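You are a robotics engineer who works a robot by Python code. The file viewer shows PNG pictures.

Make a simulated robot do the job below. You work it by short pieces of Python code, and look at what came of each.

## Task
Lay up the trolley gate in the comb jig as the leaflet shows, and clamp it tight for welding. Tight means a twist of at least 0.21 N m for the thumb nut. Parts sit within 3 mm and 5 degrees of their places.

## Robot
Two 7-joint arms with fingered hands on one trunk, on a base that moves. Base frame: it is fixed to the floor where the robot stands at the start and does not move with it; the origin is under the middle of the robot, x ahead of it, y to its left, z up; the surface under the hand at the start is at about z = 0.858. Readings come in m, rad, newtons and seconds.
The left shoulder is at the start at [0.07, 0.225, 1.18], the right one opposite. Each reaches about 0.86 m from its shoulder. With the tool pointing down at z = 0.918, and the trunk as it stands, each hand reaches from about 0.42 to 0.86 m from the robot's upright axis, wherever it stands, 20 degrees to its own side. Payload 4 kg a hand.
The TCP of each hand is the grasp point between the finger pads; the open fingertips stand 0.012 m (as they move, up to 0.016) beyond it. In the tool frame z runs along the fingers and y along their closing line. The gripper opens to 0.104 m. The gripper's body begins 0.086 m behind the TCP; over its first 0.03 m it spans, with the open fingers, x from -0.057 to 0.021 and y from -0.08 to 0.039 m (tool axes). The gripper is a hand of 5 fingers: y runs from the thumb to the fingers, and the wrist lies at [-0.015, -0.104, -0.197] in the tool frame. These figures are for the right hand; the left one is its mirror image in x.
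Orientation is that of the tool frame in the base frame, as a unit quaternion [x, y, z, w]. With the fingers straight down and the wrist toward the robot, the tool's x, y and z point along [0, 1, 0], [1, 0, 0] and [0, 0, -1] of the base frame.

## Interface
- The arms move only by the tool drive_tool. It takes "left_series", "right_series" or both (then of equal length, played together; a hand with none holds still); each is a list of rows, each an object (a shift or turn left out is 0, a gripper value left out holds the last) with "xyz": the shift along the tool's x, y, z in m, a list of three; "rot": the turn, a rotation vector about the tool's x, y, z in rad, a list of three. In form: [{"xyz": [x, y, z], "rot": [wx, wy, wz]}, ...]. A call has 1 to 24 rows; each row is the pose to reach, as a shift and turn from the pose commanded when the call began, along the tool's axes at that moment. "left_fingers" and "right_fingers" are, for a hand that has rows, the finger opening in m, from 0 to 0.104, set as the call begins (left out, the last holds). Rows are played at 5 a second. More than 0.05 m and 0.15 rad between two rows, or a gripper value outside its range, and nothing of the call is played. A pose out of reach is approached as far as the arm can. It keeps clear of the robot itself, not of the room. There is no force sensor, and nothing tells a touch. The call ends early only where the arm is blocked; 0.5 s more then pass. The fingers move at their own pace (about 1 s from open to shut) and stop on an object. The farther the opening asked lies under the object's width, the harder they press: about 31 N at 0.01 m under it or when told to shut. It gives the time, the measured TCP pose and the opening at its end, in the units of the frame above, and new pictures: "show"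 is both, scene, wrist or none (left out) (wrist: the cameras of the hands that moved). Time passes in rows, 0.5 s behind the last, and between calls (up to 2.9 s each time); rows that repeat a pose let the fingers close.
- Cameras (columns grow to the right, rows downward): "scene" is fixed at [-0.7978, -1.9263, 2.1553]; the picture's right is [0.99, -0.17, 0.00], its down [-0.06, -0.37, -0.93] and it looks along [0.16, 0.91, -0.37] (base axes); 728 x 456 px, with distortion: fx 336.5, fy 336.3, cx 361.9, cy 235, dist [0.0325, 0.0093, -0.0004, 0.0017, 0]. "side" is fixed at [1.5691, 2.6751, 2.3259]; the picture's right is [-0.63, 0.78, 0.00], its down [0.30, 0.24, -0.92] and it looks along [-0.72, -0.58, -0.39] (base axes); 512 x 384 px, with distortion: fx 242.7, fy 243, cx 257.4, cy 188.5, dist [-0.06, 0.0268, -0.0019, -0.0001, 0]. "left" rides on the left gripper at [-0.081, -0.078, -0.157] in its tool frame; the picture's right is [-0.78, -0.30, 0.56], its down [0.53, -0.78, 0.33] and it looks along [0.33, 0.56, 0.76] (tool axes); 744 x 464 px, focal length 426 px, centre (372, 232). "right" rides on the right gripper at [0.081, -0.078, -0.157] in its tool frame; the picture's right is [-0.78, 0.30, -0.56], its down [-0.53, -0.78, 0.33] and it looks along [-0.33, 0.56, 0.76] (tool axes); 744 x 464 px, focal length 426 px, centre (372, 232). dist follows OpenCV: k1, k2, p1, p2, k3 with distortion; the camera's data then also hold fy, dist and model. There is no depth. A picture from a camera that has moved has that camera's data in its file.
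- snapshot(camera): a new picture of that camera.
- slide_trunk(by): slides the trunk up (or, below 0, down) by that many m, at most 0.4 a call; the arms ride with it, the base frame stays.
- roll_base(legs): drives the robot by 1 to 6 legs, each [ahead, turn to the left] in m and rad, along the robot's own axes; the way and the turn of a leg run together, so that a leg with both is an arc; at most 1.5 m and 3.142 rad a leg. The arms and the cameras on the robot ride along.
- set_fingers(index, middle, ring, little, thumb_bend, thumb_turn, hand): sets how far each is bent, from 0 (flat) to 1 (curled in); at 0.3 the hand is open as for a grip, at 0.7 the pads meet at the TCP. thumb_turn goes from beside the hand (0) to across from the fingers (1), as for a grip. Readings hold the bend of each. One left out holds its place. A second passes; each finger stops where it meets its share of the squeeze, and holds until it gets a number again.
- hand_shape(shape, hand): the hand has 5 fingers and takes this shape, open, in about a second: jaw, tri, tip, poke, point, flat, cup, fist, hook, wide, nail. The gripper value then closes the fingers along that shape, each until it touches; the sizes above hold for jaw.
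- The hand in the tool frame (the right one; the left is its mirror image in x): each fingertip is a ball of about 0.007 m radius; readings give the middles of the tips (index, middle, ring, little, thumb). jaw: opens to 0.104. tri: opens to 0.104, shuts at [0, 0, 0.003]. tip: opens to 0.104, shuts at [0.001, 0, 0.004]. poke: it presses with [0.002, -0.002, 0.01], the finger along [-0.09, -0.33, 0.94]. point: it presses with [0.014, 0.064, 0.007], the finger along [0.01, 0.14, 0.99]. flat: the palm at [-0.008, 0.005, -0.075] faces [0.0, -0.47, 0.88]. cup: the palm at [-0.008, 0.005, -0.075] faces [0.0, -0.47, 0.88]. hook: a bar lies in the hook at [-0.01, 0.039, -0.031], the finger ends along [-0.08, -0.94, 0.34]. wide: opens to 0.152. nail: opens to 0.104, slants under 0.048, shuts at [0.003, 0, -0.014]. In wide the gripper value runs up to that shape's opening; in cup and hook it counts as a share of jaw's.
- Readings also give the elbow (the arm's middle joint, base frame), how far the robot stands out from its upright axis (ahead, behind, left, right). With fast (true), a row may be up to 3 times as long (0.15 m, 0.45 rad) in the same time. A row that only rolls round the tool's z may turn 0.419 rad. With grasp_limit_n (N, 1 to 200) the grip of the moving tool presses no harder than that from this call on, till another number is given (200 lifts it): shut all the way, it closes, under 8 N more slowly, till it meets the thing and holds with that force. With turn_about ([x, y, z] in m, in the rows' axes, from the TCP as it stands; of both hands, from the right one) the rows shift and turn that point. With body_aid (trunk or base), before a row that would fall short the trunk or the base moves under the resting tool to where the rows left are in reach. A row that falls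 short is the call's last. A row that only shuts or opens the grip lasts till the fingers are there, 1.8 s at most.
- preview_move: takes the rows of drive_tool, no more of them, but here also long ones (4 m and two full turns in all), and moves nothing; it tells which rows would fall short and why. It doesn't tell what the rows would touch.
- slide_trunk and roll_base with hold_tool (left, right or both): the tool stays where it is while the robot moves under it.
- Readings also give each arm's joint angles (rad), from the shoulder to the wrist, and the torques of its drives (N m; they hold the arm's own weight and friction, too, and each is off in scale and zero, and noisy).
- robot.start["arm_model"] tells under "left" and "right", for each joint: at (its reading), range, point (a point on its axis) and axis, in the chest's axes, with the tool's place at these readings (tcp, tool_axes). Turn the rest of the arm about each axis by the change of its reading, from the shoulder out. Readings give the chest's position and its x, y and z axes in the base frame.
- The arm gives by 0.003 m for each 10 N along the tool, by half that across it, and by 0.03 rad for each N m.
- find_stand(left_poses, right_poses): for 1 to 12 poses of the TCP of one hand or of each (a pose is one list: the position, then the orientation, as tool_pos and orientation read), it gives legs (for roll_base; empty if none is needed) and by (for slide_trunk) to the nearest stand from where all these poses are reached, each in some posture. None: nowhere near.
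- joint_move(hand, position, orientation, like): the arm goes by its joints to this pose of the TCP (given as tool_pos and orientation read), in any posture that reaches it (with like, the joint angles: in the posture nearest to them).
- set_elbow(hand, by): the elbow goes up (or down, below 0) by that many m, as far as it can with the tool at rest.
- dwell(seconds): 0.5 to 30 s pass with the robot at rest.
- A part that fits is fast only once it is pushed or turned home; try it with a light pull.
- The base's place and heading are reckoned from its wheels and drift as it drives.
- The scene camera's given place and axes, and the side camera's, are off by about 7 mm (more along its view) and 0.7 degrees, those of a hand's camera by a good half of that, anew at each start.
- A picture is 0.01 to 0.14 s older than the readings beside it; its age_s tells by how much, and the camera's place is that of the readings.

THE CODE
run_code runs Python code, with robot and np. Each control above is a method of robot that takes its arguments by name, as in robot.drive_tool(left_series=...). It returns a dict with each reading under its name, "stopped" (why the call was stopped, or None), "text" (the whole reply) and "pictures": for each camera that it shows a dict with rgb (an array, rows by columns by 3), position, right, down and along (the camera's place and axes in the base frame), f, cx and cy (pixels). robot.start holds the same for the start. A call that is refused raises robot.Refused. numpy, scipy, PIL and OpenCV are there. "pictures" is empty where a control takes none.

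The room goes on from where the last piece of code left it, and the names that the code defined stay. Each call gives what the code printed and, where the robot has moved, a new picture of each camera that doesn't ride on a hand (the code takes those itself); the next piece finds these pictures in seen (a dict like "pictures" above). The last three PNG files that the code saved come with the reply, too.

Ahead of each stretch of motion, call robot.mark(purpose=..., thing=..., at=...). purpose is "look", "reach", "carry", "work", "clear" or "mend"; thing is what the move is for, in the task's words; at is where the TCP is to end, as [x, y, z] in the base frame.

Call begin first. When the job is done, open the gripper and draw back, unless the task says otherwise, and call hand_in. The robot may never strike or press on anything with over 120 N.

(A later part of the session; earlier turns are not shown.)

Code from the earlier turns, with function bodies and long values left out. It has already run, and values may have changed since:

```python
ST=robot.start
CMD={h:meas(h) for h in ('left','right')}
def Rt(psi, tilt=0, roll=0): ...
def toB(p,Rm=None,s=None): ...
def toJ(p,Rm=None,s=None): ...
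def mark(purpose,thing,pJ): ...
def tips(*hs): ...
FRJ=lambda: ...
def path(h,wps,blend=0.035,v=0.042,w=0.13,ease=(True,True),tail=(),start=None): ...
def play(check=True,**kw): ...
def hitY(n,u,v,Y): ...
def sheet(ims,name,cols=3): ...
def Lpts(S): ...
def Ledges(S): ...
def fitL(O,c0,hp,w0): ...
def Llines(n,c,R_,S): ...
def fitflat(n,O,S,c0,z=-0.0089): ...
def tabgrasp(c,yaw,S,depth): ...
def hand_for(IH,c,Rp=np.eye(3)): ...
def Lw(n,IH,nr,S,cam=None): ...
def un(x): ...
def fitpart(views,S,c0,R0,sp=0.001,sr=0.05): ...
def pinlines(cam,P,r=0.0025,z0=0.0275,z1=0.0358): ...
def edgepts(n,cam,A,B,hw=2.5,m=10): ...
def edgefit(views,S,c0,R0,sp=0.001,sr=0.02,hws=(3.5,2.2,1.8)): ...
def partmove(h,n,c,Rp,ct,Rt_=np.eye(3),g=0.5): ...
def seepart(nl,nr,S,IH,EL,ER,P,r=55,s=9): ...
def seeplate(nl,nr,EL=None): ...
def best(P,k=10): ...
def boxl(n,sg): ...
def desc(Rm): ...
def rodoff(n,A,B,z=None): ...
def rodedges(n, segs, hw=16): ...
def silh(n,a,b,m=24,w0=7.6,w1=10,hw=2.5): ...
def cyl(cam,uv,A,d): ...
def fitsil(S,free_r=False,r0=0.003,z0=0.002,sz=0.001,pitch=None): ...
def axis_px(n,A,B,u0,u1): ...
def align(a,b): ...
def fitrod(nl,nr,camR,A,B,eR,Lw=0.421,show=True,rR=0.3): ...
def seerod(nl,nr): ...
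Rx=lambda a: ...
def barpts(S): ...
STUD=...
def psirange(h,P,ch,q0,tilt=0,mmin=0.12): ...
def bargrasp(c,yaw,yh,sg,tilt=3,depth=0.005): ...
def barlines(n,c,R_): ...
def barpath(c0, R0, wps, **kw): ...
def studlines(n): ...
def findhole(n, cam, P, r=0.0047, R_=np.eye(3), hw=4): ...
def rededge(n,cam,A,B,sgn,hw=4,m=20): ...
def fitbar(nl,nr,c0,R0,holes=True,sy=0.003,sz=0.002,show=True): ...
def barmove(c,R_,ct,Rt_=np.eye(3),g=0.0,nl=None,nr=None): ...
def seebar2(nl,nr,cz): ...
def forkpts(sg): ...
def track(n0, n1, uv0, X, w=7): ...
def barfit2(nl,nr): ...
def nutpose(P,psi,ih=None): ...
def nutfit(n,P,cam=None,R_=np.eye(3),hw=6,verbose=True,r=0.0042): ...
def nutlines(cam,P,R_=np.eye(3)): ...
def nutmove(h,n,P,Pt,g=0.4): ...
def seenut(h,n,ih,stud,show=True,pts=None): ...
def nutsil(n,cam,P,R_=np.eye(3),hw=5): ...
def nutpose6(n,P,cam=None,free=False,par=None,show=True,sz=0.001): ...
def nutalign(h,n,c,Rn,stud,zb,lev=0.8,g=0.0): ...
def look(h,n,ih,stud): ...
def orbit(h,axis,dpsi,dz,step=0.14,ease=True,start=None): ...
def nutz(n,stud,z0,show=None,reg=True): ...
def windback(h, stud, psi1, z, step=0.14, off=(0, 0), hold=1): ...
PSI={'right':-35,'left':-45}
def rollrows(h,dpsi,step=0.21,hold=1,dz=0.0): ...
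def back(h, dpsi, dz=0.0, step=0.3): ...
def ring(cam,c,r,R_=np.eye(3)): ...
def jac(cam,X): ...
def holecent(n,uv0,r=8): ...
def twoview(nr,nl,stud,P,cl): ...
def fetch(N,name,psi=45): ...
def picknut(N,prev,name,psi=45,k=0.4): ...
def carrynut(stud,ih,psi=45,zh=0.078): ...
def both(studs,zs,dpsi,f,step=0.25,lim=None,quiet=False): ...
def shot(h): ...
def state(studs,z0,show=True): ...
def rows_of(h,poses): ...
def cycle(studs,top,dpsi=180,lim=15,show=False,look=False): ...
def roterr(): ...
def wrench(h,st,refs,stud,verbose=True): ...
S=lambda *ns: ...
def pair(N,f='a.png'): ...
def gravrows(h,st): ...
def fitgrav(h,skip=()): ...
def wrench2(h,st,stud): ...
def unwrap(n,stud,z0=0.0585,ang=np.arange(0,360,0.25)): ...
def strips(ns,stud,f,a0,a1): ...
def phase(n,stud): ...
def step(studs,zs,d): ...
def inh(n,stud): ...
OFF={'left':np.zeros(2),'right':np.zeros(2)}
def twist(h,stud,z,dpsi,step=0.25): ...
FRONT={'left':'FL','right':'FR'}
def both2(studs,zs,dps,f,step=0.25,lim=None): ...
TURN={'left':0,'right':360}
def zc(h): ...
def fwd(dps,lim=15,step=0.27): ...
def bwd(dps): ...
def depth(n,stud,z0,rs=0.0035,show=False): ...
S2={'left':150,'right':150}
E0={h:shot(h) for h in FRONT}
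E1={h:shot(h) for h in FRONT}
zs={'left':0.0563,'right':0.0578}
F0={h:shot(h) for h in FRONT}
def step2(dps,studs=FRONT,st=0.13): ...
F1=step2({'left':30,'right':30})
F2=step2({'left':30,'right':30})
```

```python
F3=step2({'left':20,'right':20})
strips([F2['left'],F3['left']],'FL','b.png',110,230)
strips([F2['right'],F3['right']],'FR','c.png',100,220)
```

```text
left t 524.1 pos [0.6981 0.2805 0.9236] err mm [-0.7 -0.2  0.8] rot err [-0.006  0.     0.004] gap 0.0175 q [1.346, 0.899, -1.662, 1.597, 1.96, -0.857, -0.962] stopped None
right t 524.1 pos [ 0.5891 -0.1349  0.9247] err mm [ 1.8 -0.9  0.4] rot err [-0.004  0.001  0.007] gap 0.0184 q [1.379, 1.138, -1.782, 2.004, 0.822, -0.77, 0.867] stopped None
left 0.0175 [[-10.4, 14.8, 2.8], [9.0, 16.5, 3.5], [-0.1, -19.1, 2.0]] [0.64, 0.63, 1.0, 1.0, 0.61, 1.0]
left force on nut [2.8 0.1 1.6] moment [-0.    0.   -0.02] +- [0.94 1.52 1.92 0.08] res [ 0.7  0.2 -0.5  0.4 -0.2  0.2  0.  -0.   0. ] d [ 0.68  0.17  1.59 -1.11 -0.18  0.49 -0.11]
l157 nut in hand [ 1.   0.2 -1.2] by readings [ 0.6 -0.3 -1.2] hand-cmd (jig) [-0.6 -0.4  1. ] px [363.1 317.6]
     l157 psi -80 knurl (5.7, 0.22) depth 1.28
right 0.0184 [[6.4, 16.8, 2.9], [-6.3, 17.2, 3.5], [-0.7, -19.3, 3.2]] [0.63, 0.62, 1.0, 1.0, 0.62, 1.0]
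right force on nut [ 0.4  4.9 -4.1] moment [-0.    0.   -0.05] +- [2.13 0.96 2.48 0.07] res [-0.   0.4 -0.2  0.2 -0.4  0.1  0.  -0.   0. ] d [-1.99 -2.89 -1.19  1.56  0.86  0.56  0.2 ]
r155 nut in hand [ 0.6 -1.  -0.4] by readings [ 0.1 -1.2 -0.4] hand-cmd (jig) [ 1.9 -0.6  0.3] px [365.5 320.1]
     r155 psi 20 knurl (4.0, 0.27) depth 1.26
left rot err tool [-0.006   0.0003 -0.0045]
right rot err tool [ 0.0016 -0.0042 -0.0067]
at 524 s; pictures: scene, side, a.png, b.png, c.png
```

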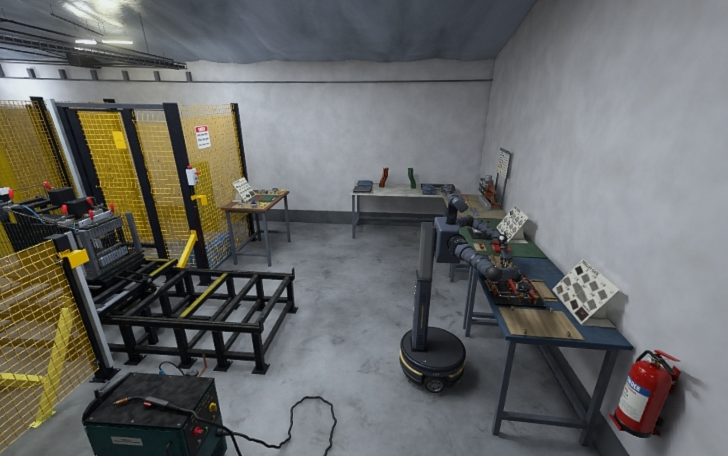

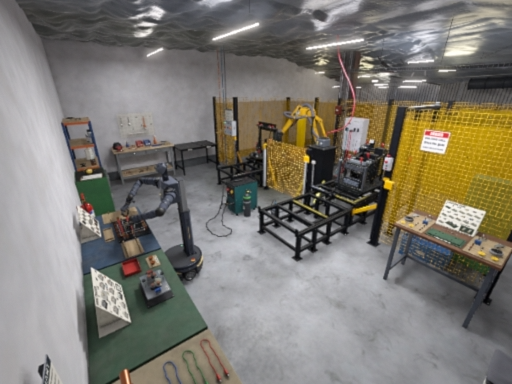

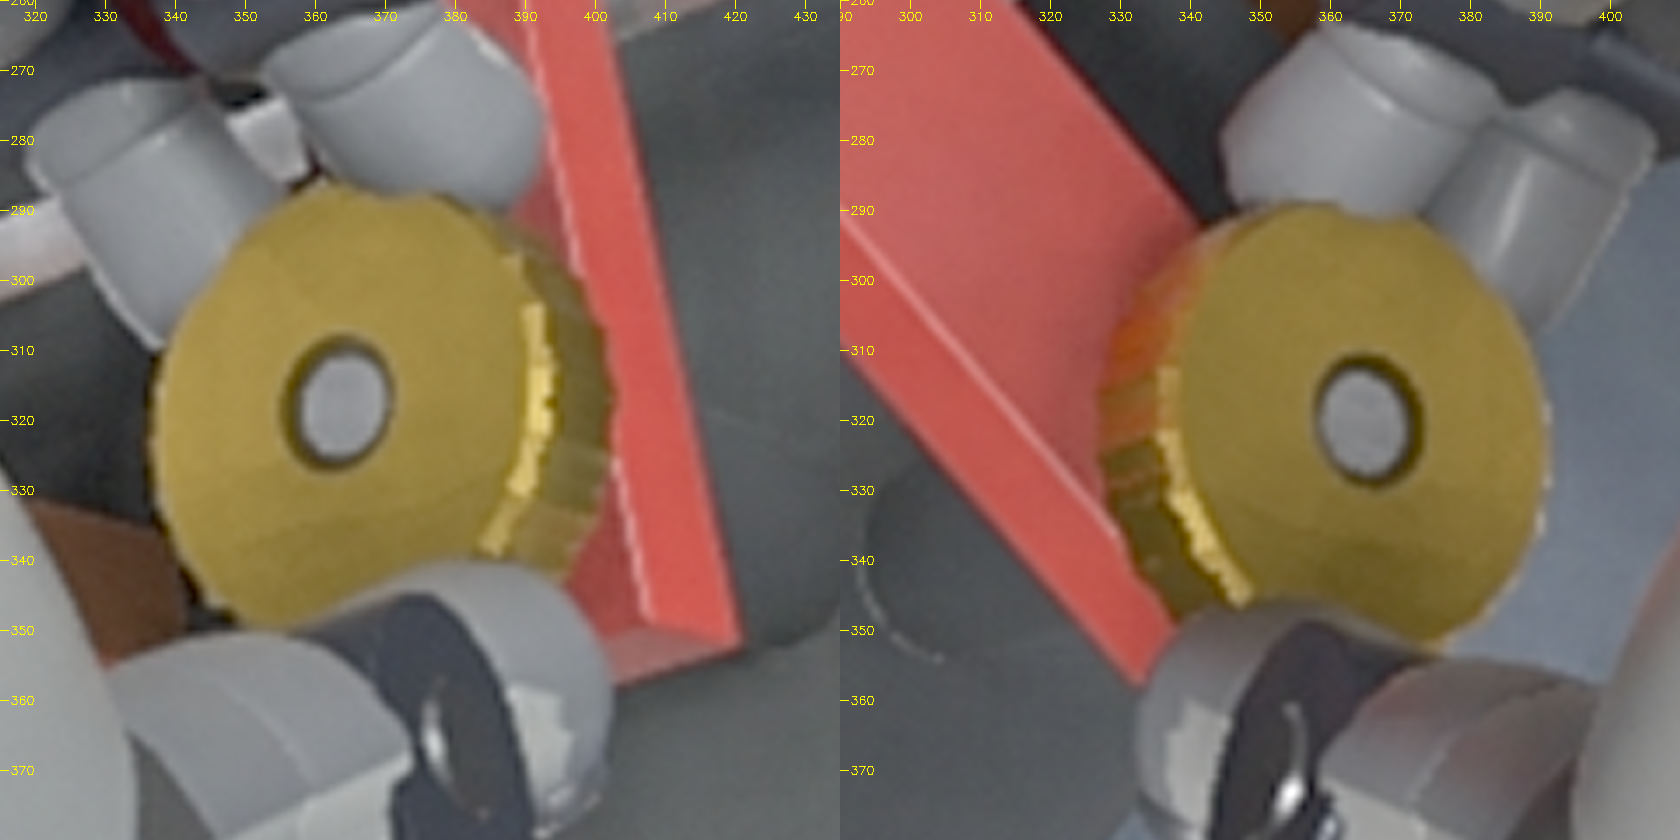

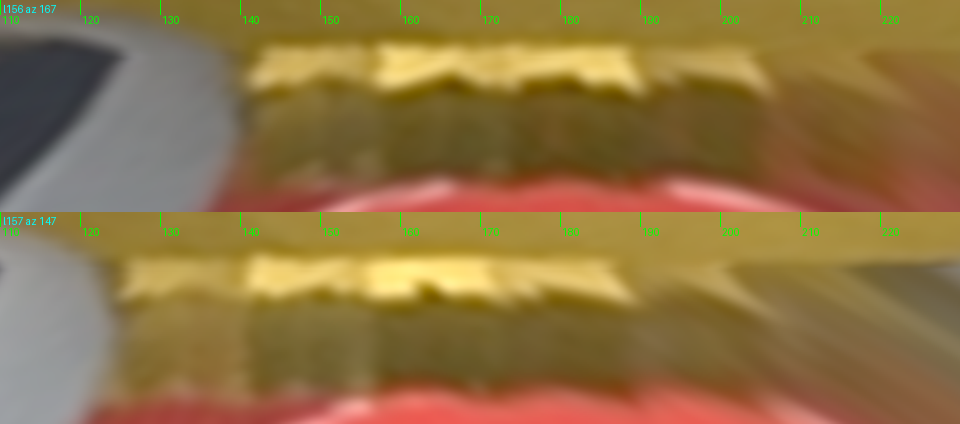

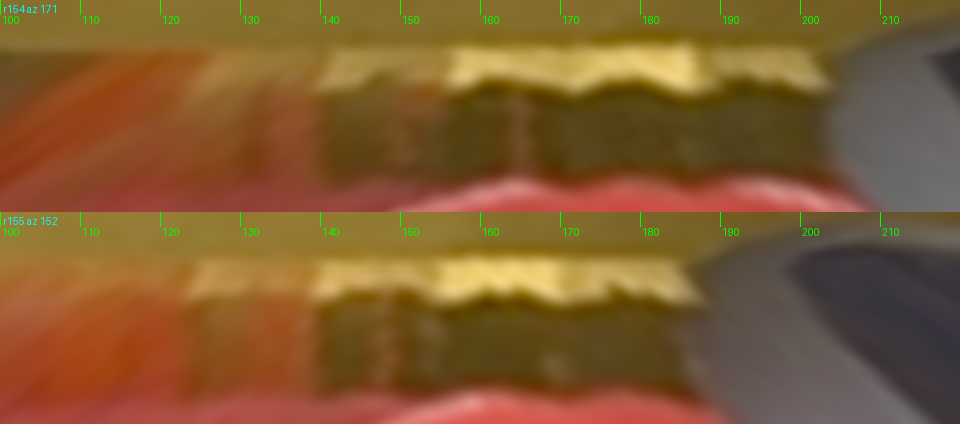

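```python
def step3(dps,studs=FRONT,st=0.13):
    big=max(dps.values()); ser={h:twist(h,studs[h],zs[h],-dps[h],st*dps[h]/big+1e-9)[1:] for h in dps}
    play(**ser)
    for h in dps: PSI[h]-=dps[h]
    N={h:shot(h) for h in dps}
    for h in dps: tips(h); wrench2(h,ST,studs[h]); inh(N[h],studs[h]); print('    ',N[h],'psi',PSI[h],'knurl',phase(N[h],studs[h]),'depth',depth(N[h],studs[h],0.0587))
    roterr(); pair(N,'a.png'); return N
F4=step3({'left':20,'right':20})
strips([F3['left'],F4['left']],'FL','b.png',90,210)
strips([F3['right'],F4['right']],'FR','c.png',80,200)
```

```text
left t 525.3 pos [0.7017 0.2812 0.922 ] err mm [ 2.9  0.5 -0.8] rot err [-0.009  0.006  0.006] gap 0.0171 q [1.339, 0.796, -1.623, 1.424, 2.098, -1.11, -1.354] stopped None
right t 525.3 pos [ 0.5932 -0.13    0.9254] err mm [5.9 4.  1.1] rot err [ 0.    -0.01   0.013] gap 0.0174 q [1.306, 1.072, -1.705, 2.063, 0.62, -1.052, 1.318] stopped None
left 0.0171 [[-9.5, 15.7, 4.0], [9.2, 15.9, 4.4], [-4.4, -18.2, 2.4]] [0.63, 0.64, 1.0, 1.0, 0.6, 0.99]
left force on nut [2.7 4.5 1. ] moment [ 0.    0.   -0.09] +- [0.92 1.36 1.74 0.07] res [ 0.1  0.7 -0.3  0.1  0.4  0.2 -0.1  0.1  0. ] d [ 0.84  1.55  0.22 -1.74 -1.02 -0.25 -0.15]
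l158 nut in hand [-1.4 -0.6 -2.5] by readings [-2.1  0.7 -2.5] hand-cmd (jig) [ 2.2  0.3 -0.3] px [366.5 316. ]
     l158 psi -100 knurl (12.2, 0.27) depth 1.3
right 0.0174 [[6.1, 11.4, 2.1], [-9.9, 14.7, 4.1], [13.9, 2.5, -5.4]] [0.69, 0.64, 1.0, 1.0, 0.77, 0.95]
right force on nut [-17.6  -1.9   3.2] moment [ 0.   -0.   -0.19] +- [1.87 0.84 2.22 0.07] res [ 0.1 -0.8  0.2 -0.2  0.3 -0.3 -0.   0.  -0. ] d [-4.29  4.77 -4.34  2.35  2.02 -1.99 -0.2 ]
r156 nut in hand [-4.  -7.5  0.3] by readings [-5.8 -4.9  0.3] hand-cmd (jig) [5.5 5.  1.1] px [368.4 338.5]
     r156 psi 0 knurl (2.0, 0.22) depth 7.89
left rot err tool [-0.0106 -0.0017 -0.0063]
right rot err tool [-0.0096  0.0027 -0.0129]
at 525 s; pictures: scene, side, a.png, b.png, c.png
```

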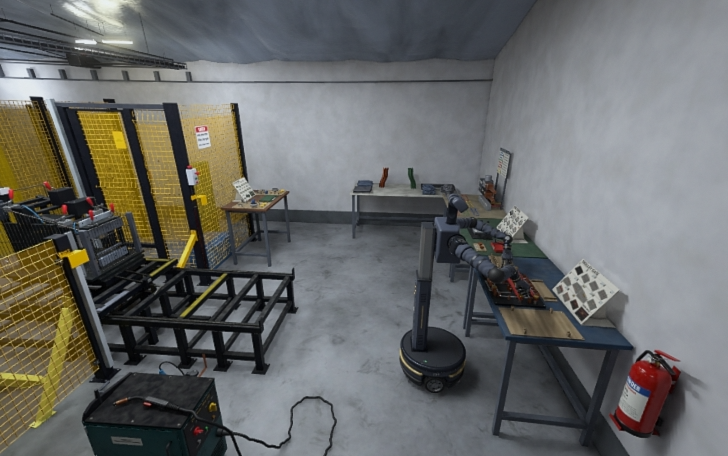

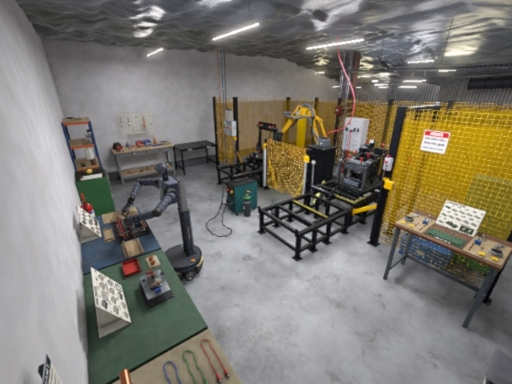

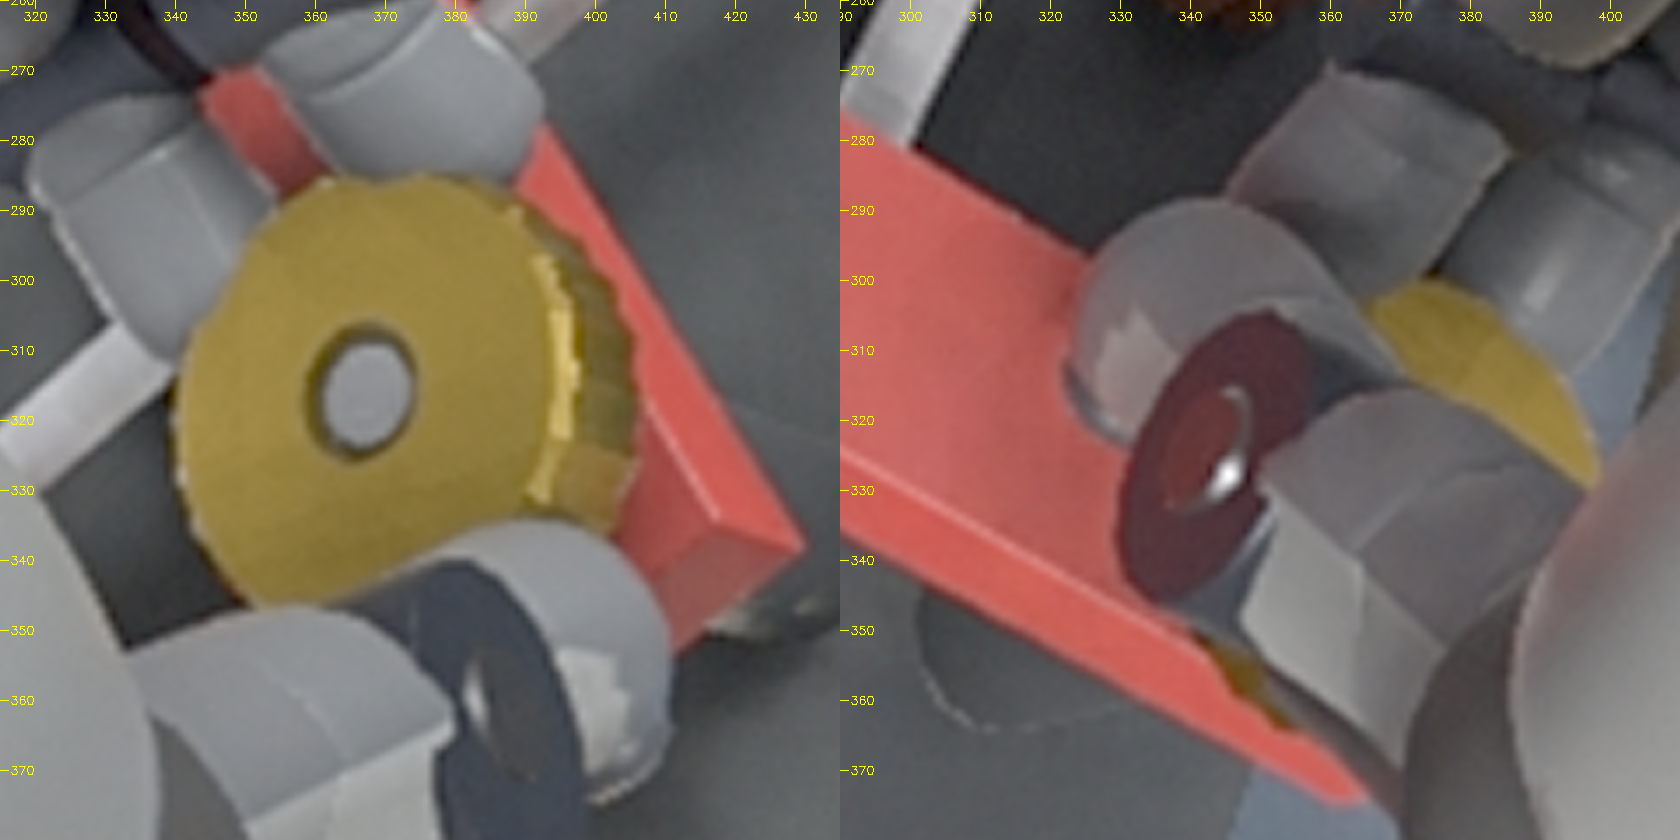

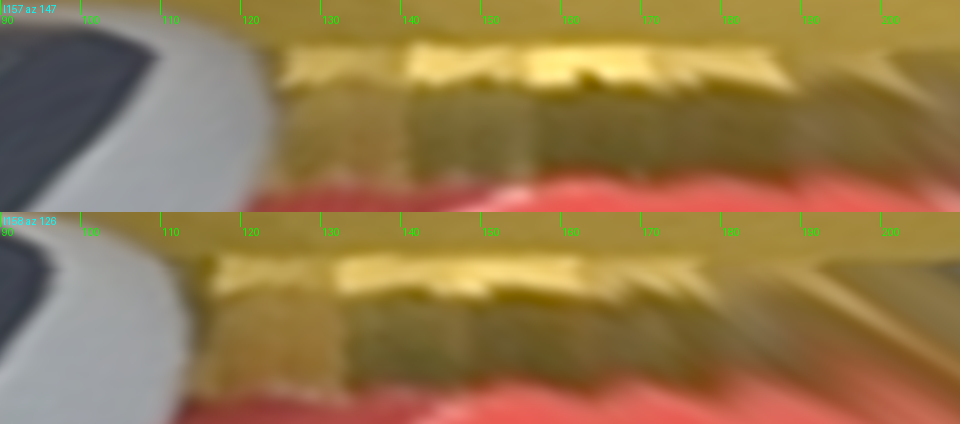

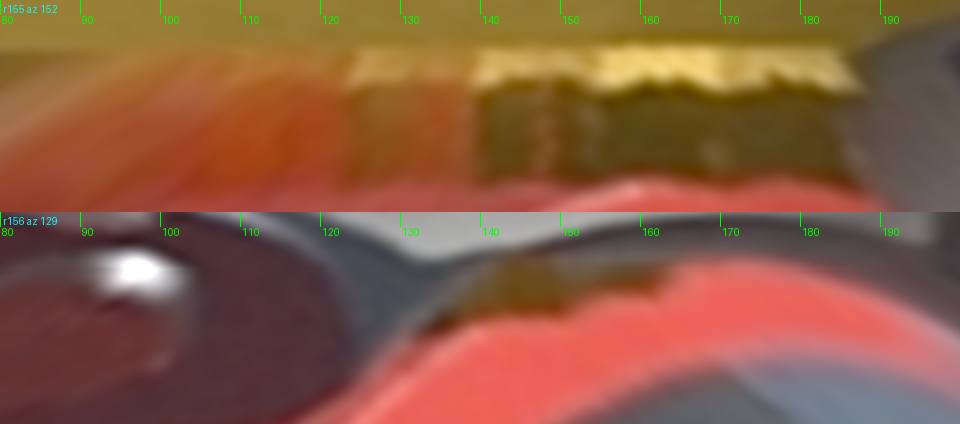

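```python
OFF['right']=np.zeros(2); zs['right']=0.0558
mark('work','thumb nut',np.r_[STUD['FR'],0.0558])
rr=[CMD['right']]*3+twist('right','FR',zs['right'],25,0.15)
rl=twist('left','FL',zs['left'],-12,0.07)[1:]; rl=[CMD['left']]*(len(rr)-len(rl))+rl
play(left=rl,right=rr,rf=0.040); PSI['right']+=25; PSI['left']-=12
def meas3(studs):
    N={h:shot(h) for h in studs}
    for h in studs: tips(h); wrench2(h,ST,studs[h]); inh(N[h],studs[h]); print('    ',N[h],'psi',PSI[h],'knurl',phase(N[h],studs[h]),'depth',depth(N[h],studs[h],0.0587))
    roterr(); pair(N,'a.png'); return N
F5=meas3(FRONT)
strips([F3['left'],F4['left'],F5['left']],'FL','b.png',90,210)
strips([F3['right'],F5['right']],'FR','c.png',80,200)
```

```text
left t 529.3 pos [0.7013 0.2812 0.9223] err mm [ 2.5  0.5 -0.5] rot err [0.001 0.002 0.012] gap 0.017 q [1.337, 0.731, -1.602, 1.333, 2.11, -1.262, -1.536] stopped None
right t 529.3 pos [ 0.588  -0.1348  0.9222] err mm [ 0.2  0.3 -0.1] rot err [-0.006 -0.     0.003] gap 0.0419 q [1.405, 1.147, -1.81, 1.988, 0.894, -0.709, 0.74] stopped None
left 0.017 [[-9.5, 15.7, 4.0], [8.3, 16.8, 4.2], [-0.8, -18.9, 3.5]] [0.63, 0.63, 1.0, 1.0, 0.6, 1.0]
left force on nut [0.9 2.6 2.3] moment [ 0.    0.   -0.24] +- [0.96 1.27 1.69 0.07] res [ 0.3  0.5 -0.3  0.3  0.1  0.2 -0.   0.   0. ] d [ 0.74  0.44  0.57 -0.58 -0.35 -0.45 -0.17]
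l159 nut in hand [-0.9 -0.2 -1.8] by readings [-1.7  1.6 -1.8] hand-cmd (jig) [2.2 0.9 0.4] px [366.1 316.1]
     l159 psi -112 knurl (13.3, 0.21) depth 1.39
right 0.0419 [[7.8, 26.5, 3.8], [-8.5, 27.0, 4.2], [-0.5, -29.1, 2.7]] [0.55, 0.55, 0.95, 0.96, 0.54, 1.0]
right force on nut [-1.  -0.2  0.2] moment [-0.   -0.   -0.08] +- [2.2  1.02 2.54 0.07] res [ 0.6 -0.4 -0.2 -0.2  0.5 -0.1 -0.  -0.  -0. ] d [-1.    0.89 -0.15  0.18 -0.06 -0.14  0.05]
r157 nut in hand [ 0.4 -0.4 -3. ] by readings [-0.1 -0.7 -3. ] hand-cmd (jig) [ 0.6  0.4 -0.3] px [369.6 318. ]
     r157 psi 25 knurl (13.2, 0.21) depth 1.21
left rot err tool [-0.0006 -0.0019 -0.0123]
right rot err tool [ 0.0005 -0.0056 -0.0032]
at 529 s; pictures: scene, side, a.png, b.png, c.png
```

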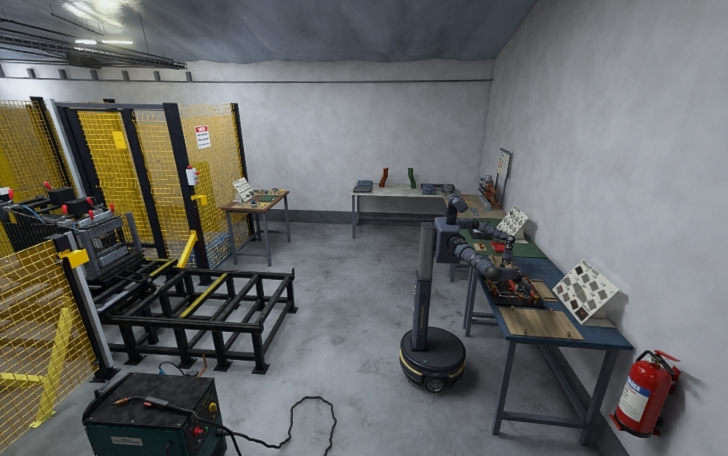

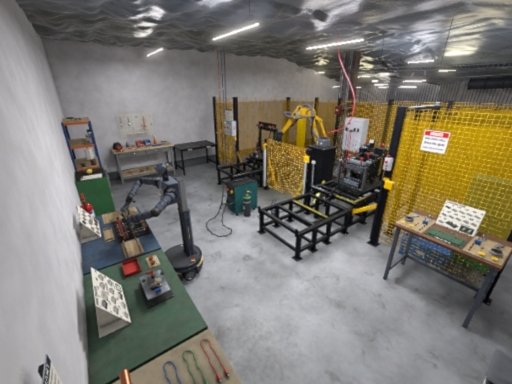

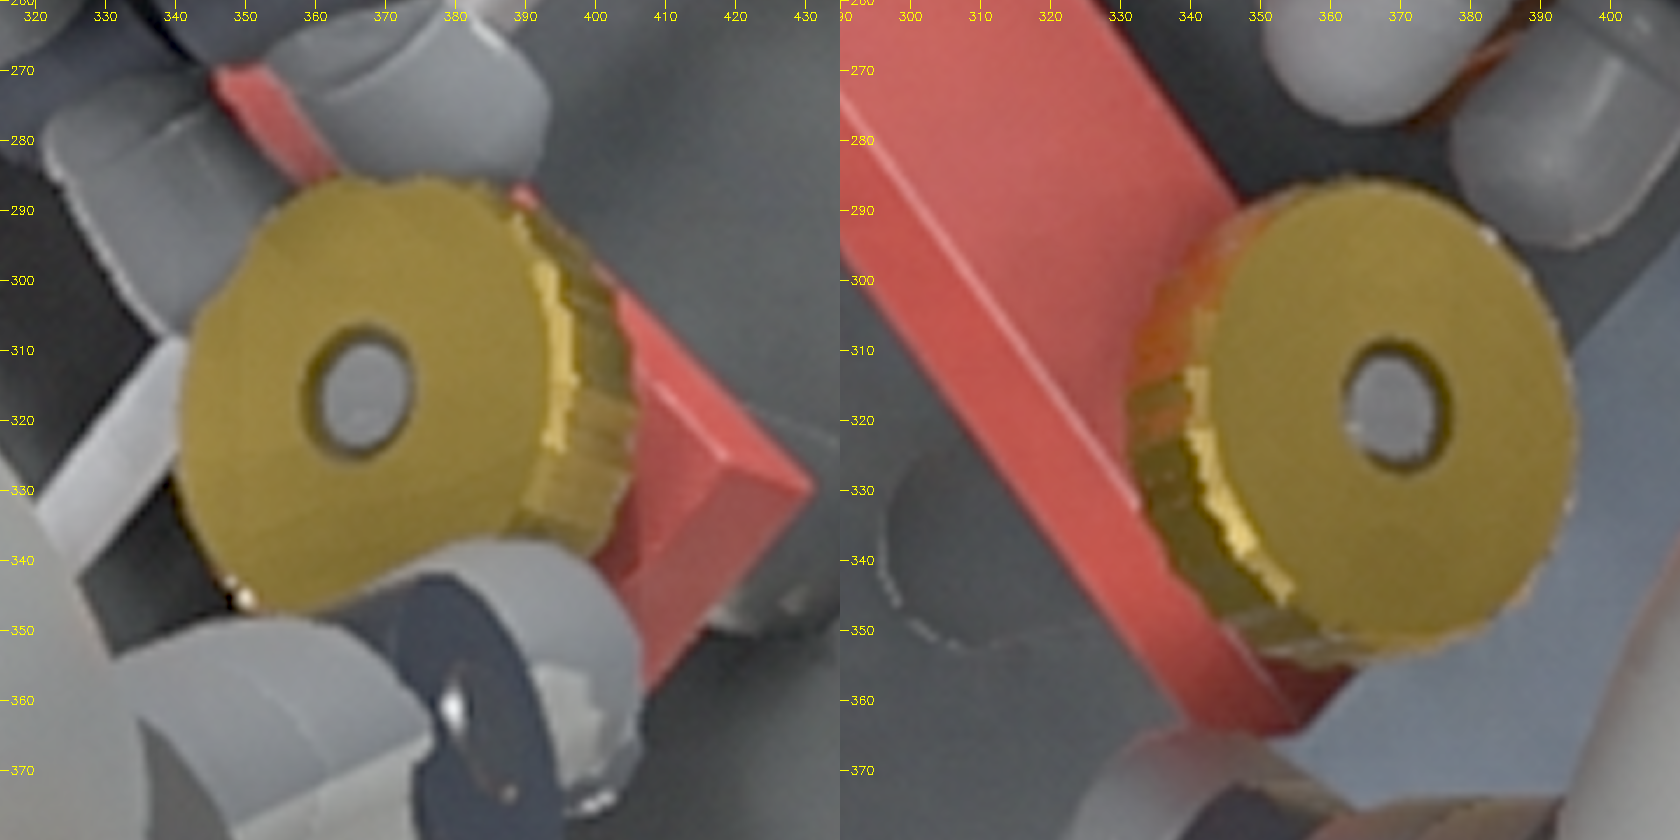

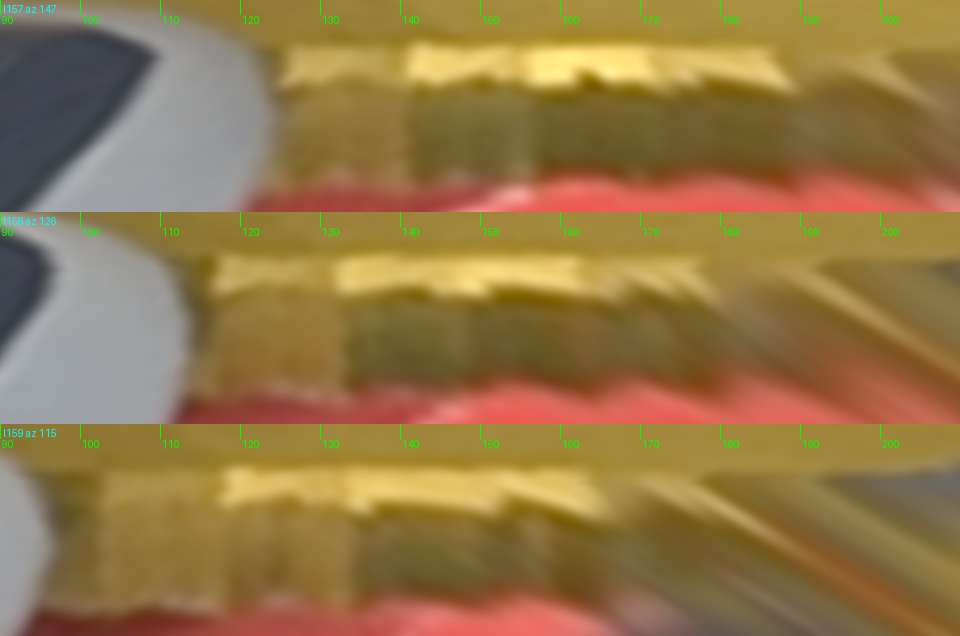

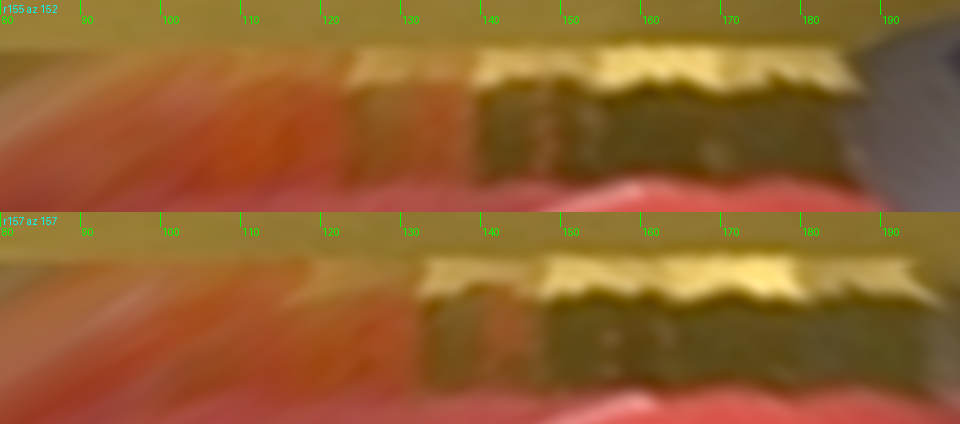

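```python
rl=twist('left','FL',zs['left'],-10,0.06)[1:]
play(left=rl,right=[CMD['right']]*len(rl),rf=0.0); PSI['left']-=10
F6=meas3(FRONT)
strips([F4['left'],F5['left'],F6['left']],'FL','b.png',70,190)
strips([F5['right'],F6['right']],'FR','c.png',80,200)
```

```text
left t 530.6 pos [0.7014 0.2808 0.9223] err mm [ 2.6  0.1 -0.5] rot err [-0.003  0.003  0.011] gap 0.0171 q [1.337, 0.672, -1.592, 1.257, 2.108, -1.384, -1.686] stopped None
right t 530.6 pos [ 0.5889 -0.1334  0.9226] err mm [1.1 1.7 0.3] rot err [-0.006 -0.     0.003] gap 0.0236 q [1.403, 1.143, -1.81, 1.988, 0.892, -0.709, 0.744] stopped None
left 0.0171 [[-9.5, 15.7, 4.0], [7.8, 15.6, 3.4], [-0.8, -18.9, 3.5]] [0.63, 0.63, 1.0, 1.0, 0.6, 1.0]
left force on nut [1.1 2.2 2.1] moment [-0.    0.   -0.42] +- [1.02 1.2  1.67 0.07] res [ 0.7  0.3 -0.5  0.4  0.   0.2  0.  -0.   0. ] d [ 0.26  0.42  0.67 -0.42 -0.35 -0.52 -0.31]
l160 nut in hand [-1.5 -0.6 -2.4] by readings [-2.1  1.4 -2.4] hand-cmd (jig) [ 2.5  0.1 -0.2] px [366.7 316. ]
     l160 psi -122 knurl (8.4, 0.13) depth 1.34
right 0.0236 [[9.0, 18.2, 4.3], [-8.9, 18.0, 3.8], [0.0, -21.1, 3.2]] [0.61, 0.61, 0.95, 0.96, 0.59, 1.0]
right force on nut [-0.6  0.4 -1.6] moment [-0.   -0.   -0.01] +- [2.18 1.01 2.54 0.07] res [ 0.4 -0.2 -0.1 -0.1  0.3 -0.  -0.  -0.  -0. ] d [-1.37  0.16 -0.7   0.23  0.07 -0.13  0.01]
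r158 nut in hand [-0.6 -0.9 -2.5] by readings [-0.8 -1.9 -2.5] hand-cmd (jig) [1.4 1.5 0.2] px [370.3 320.3]
     r158 psi 25 knurl (13.5, 0.32) depth 1.34
left rot err tool [-0.0045 -0.0002 -0.0113]
right rot err tool [ 0.0005 -0.0056 -0.0032]
at 531 s; pictures: scene, side, a.png, b.png, c.png
```

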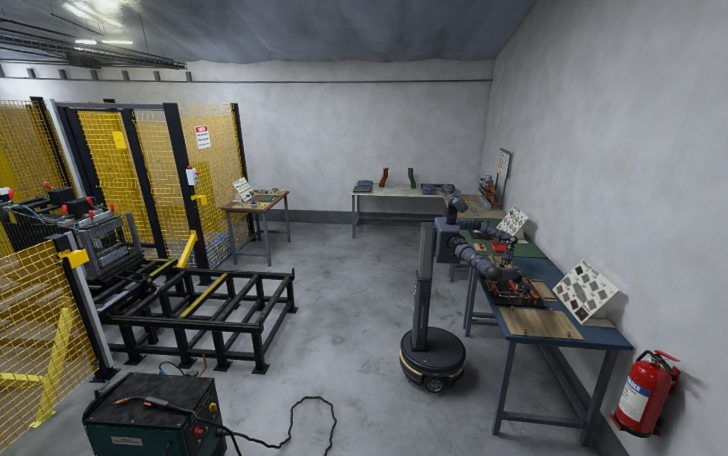

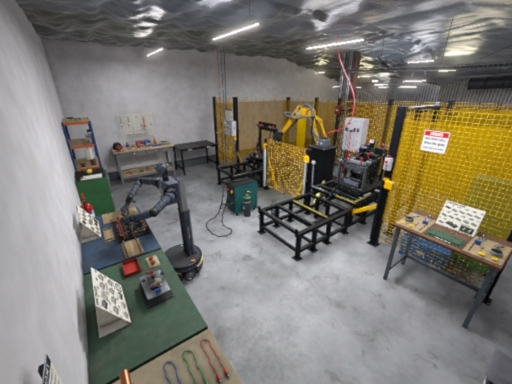

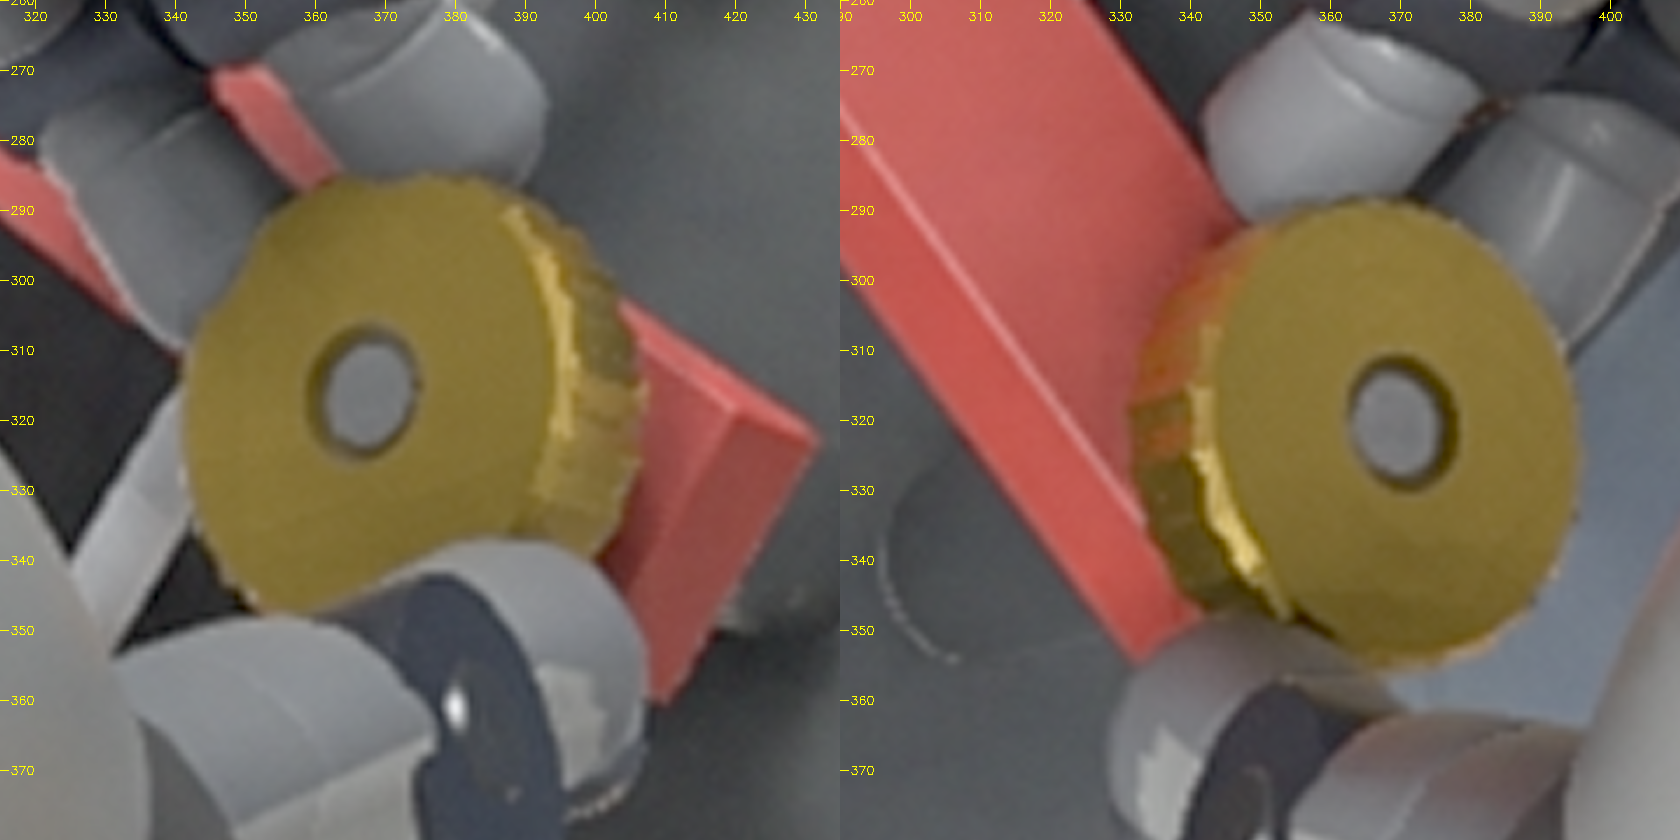

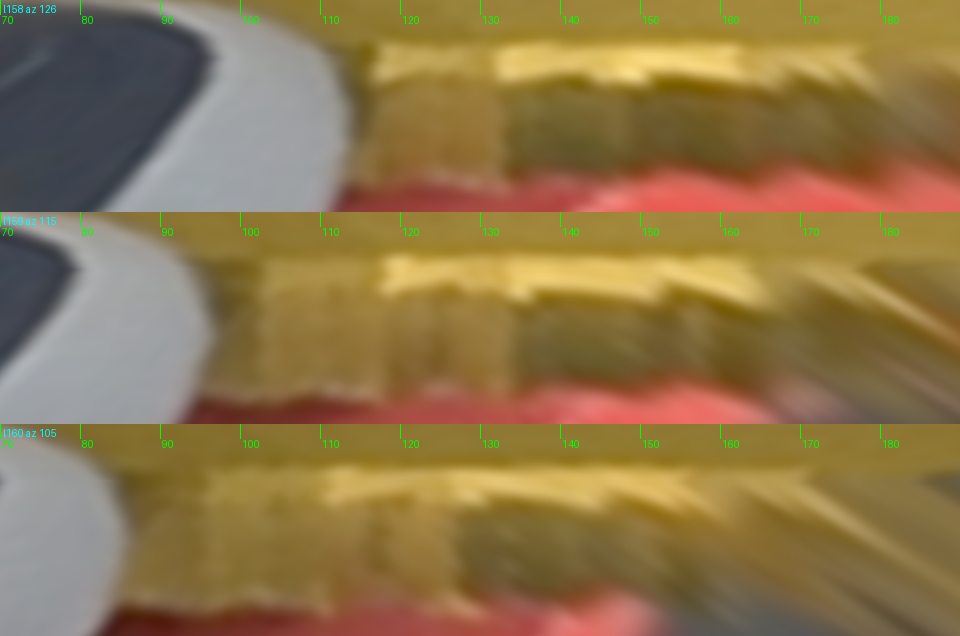

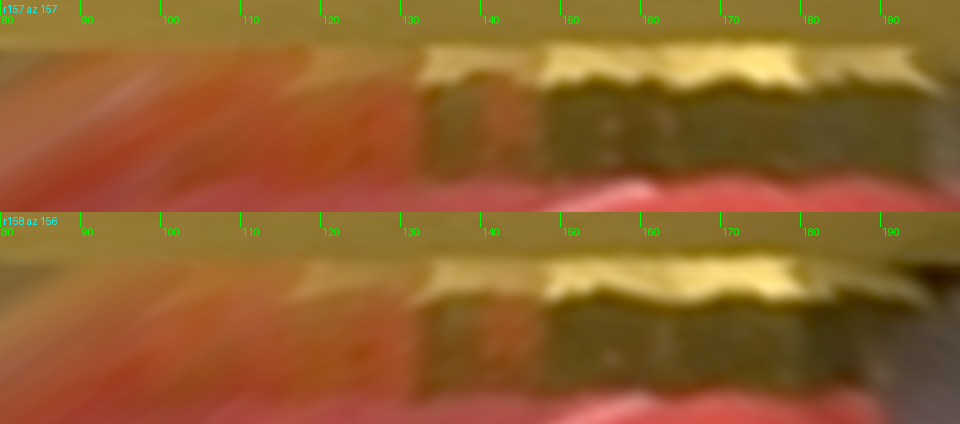

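```python
p,Rm=toJ(*CMD['left']); zs['left']=0.0553
s0=toB(p+[0,0,0.003],Rm)
rl=[CMD['left'],s0]+path('left',[(p+[0,0,0.031],Rm),(np.r_[STUD['BL'],0.087],Rt(-80)),(np.r_[STUD['BL'],zs['left']],Rt(-75))],blend=0.02,v=0.022,w=0.14,start=s0)
print(len(rl),[(toJ(*x)[0]*1000).round(0).tolist() for x in rl])
rr=twist('right','FR',zs['right'],-14,0.07)[1:]; rr=[CMD['right']]*(len(rl)-len(rr))+rr
mark('work','thumb nut',np.r_[STUD['FR'],0.0558])
play(left=rl,right=rr,lf=0.040); PSI['left']=-75; PSI['right']-=14
MIX={'left':'BL','right':'FR'}
G0=meas3(MIX)
strips(['l144','l146',G0['left']],'BL','b.png',110,230)
strips([F6['right'],G0['right']],'FR','c.png',80,200)
```

```text
11 [[3.0, 215.0, 56.0], [3.0, 215.0, 59.0], [3.0, 215.0, 71.0], [11.0, 215.0, 87.0], [29.0, 215.0, 87.0], [47.0, 215.0, 87.0], [65.0, 215.0, 87.0], [82.0, 215.0, 87.0], [98.0, 215.0, 81.0], [99.0, 215.0, 64.0], [99.0, 215.0, 55.0]]
left t 534.8 pos [0.7893 0.2561 0.9233] err mm [-2.3  0.2  1.5] rot err [0.004 0.    0.005] gap 0.0401 q [1.358, 0.661, -1.63, 1.157, 2.066, -0.944, -1.075] stopped None
right t 534.8 pos [ 0.5873 -0.1387  0.9211] err mm [-0.5 -3.6 -1.2] rot err [-0.007 -0.001  0.003] gap 0.0179 q [1.342, 1.122, -1.749, 2.035, 0.707, -0.888, 1.086] stopped None
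left 0.0401 [[-10.1, 27.1, 4.4], [9.0, 26.1, 4.7], [-0.2, -28.0, 3.5]] [0.54, 0.54, 0.95, 0.96, 0.54, 1.0]
left force on nut [ 0.1 -0.4 -1.1] moment [ 0.   -0.    0.07] +- [0.97 1.41 1.79 0.07] res [ 0.2 -0.  -0.2 -0.   0.1  0.  -0.   0.  -0. ] d [-0.79 -0.11 -0.14 -0.03 -0.08  0.05  0.05]
l161 nut in hand [ 1.6 -0.8 -2. ] by readings [ 0.9  0.1 -2. ] hand-cmd (jig) [-0.9 -0.1  1.2] px [361.7 320. ]
     l161 psi -75 knurl (0.6, 0.23) depth 1.51
right 0.0179 [[7.7, 18.1, 4.2], [-8.7, 13.1, 3.1], [0.0, -19.4, 3.4]] [0.61, 0.67, 1.0, 1.0, 0.6, 1.0]
right force on nut [ 3.7  7.6 -3.6] moment [ 0.    0.   -0.03] +- [2.1  0.92 2.39 0.07] res [-0.   0.4 -0.3  0.3 -0.6  0.1  0.   0.   0.1] d [-0.93 -4.8   0.16  2.08  0.82  1.52  0.31]
r159 nut in hand [ 4.6 -0.6 -3.1] by readings [ 4.1 -0.5 -3.1] hand-cmd (jig) [ 1.2 -3.9 -0.4] px [362.1 313.9]
     r159 psi 11 knurl (12.4, 0.24) depth 1.27
left rot err tool [ 0.004   0.     -0.0052]
right rot err tool [-0.0017 -0.007  -0.0026]
at 535 s; pictures: scene, side, a.png, b.png, c.png
```

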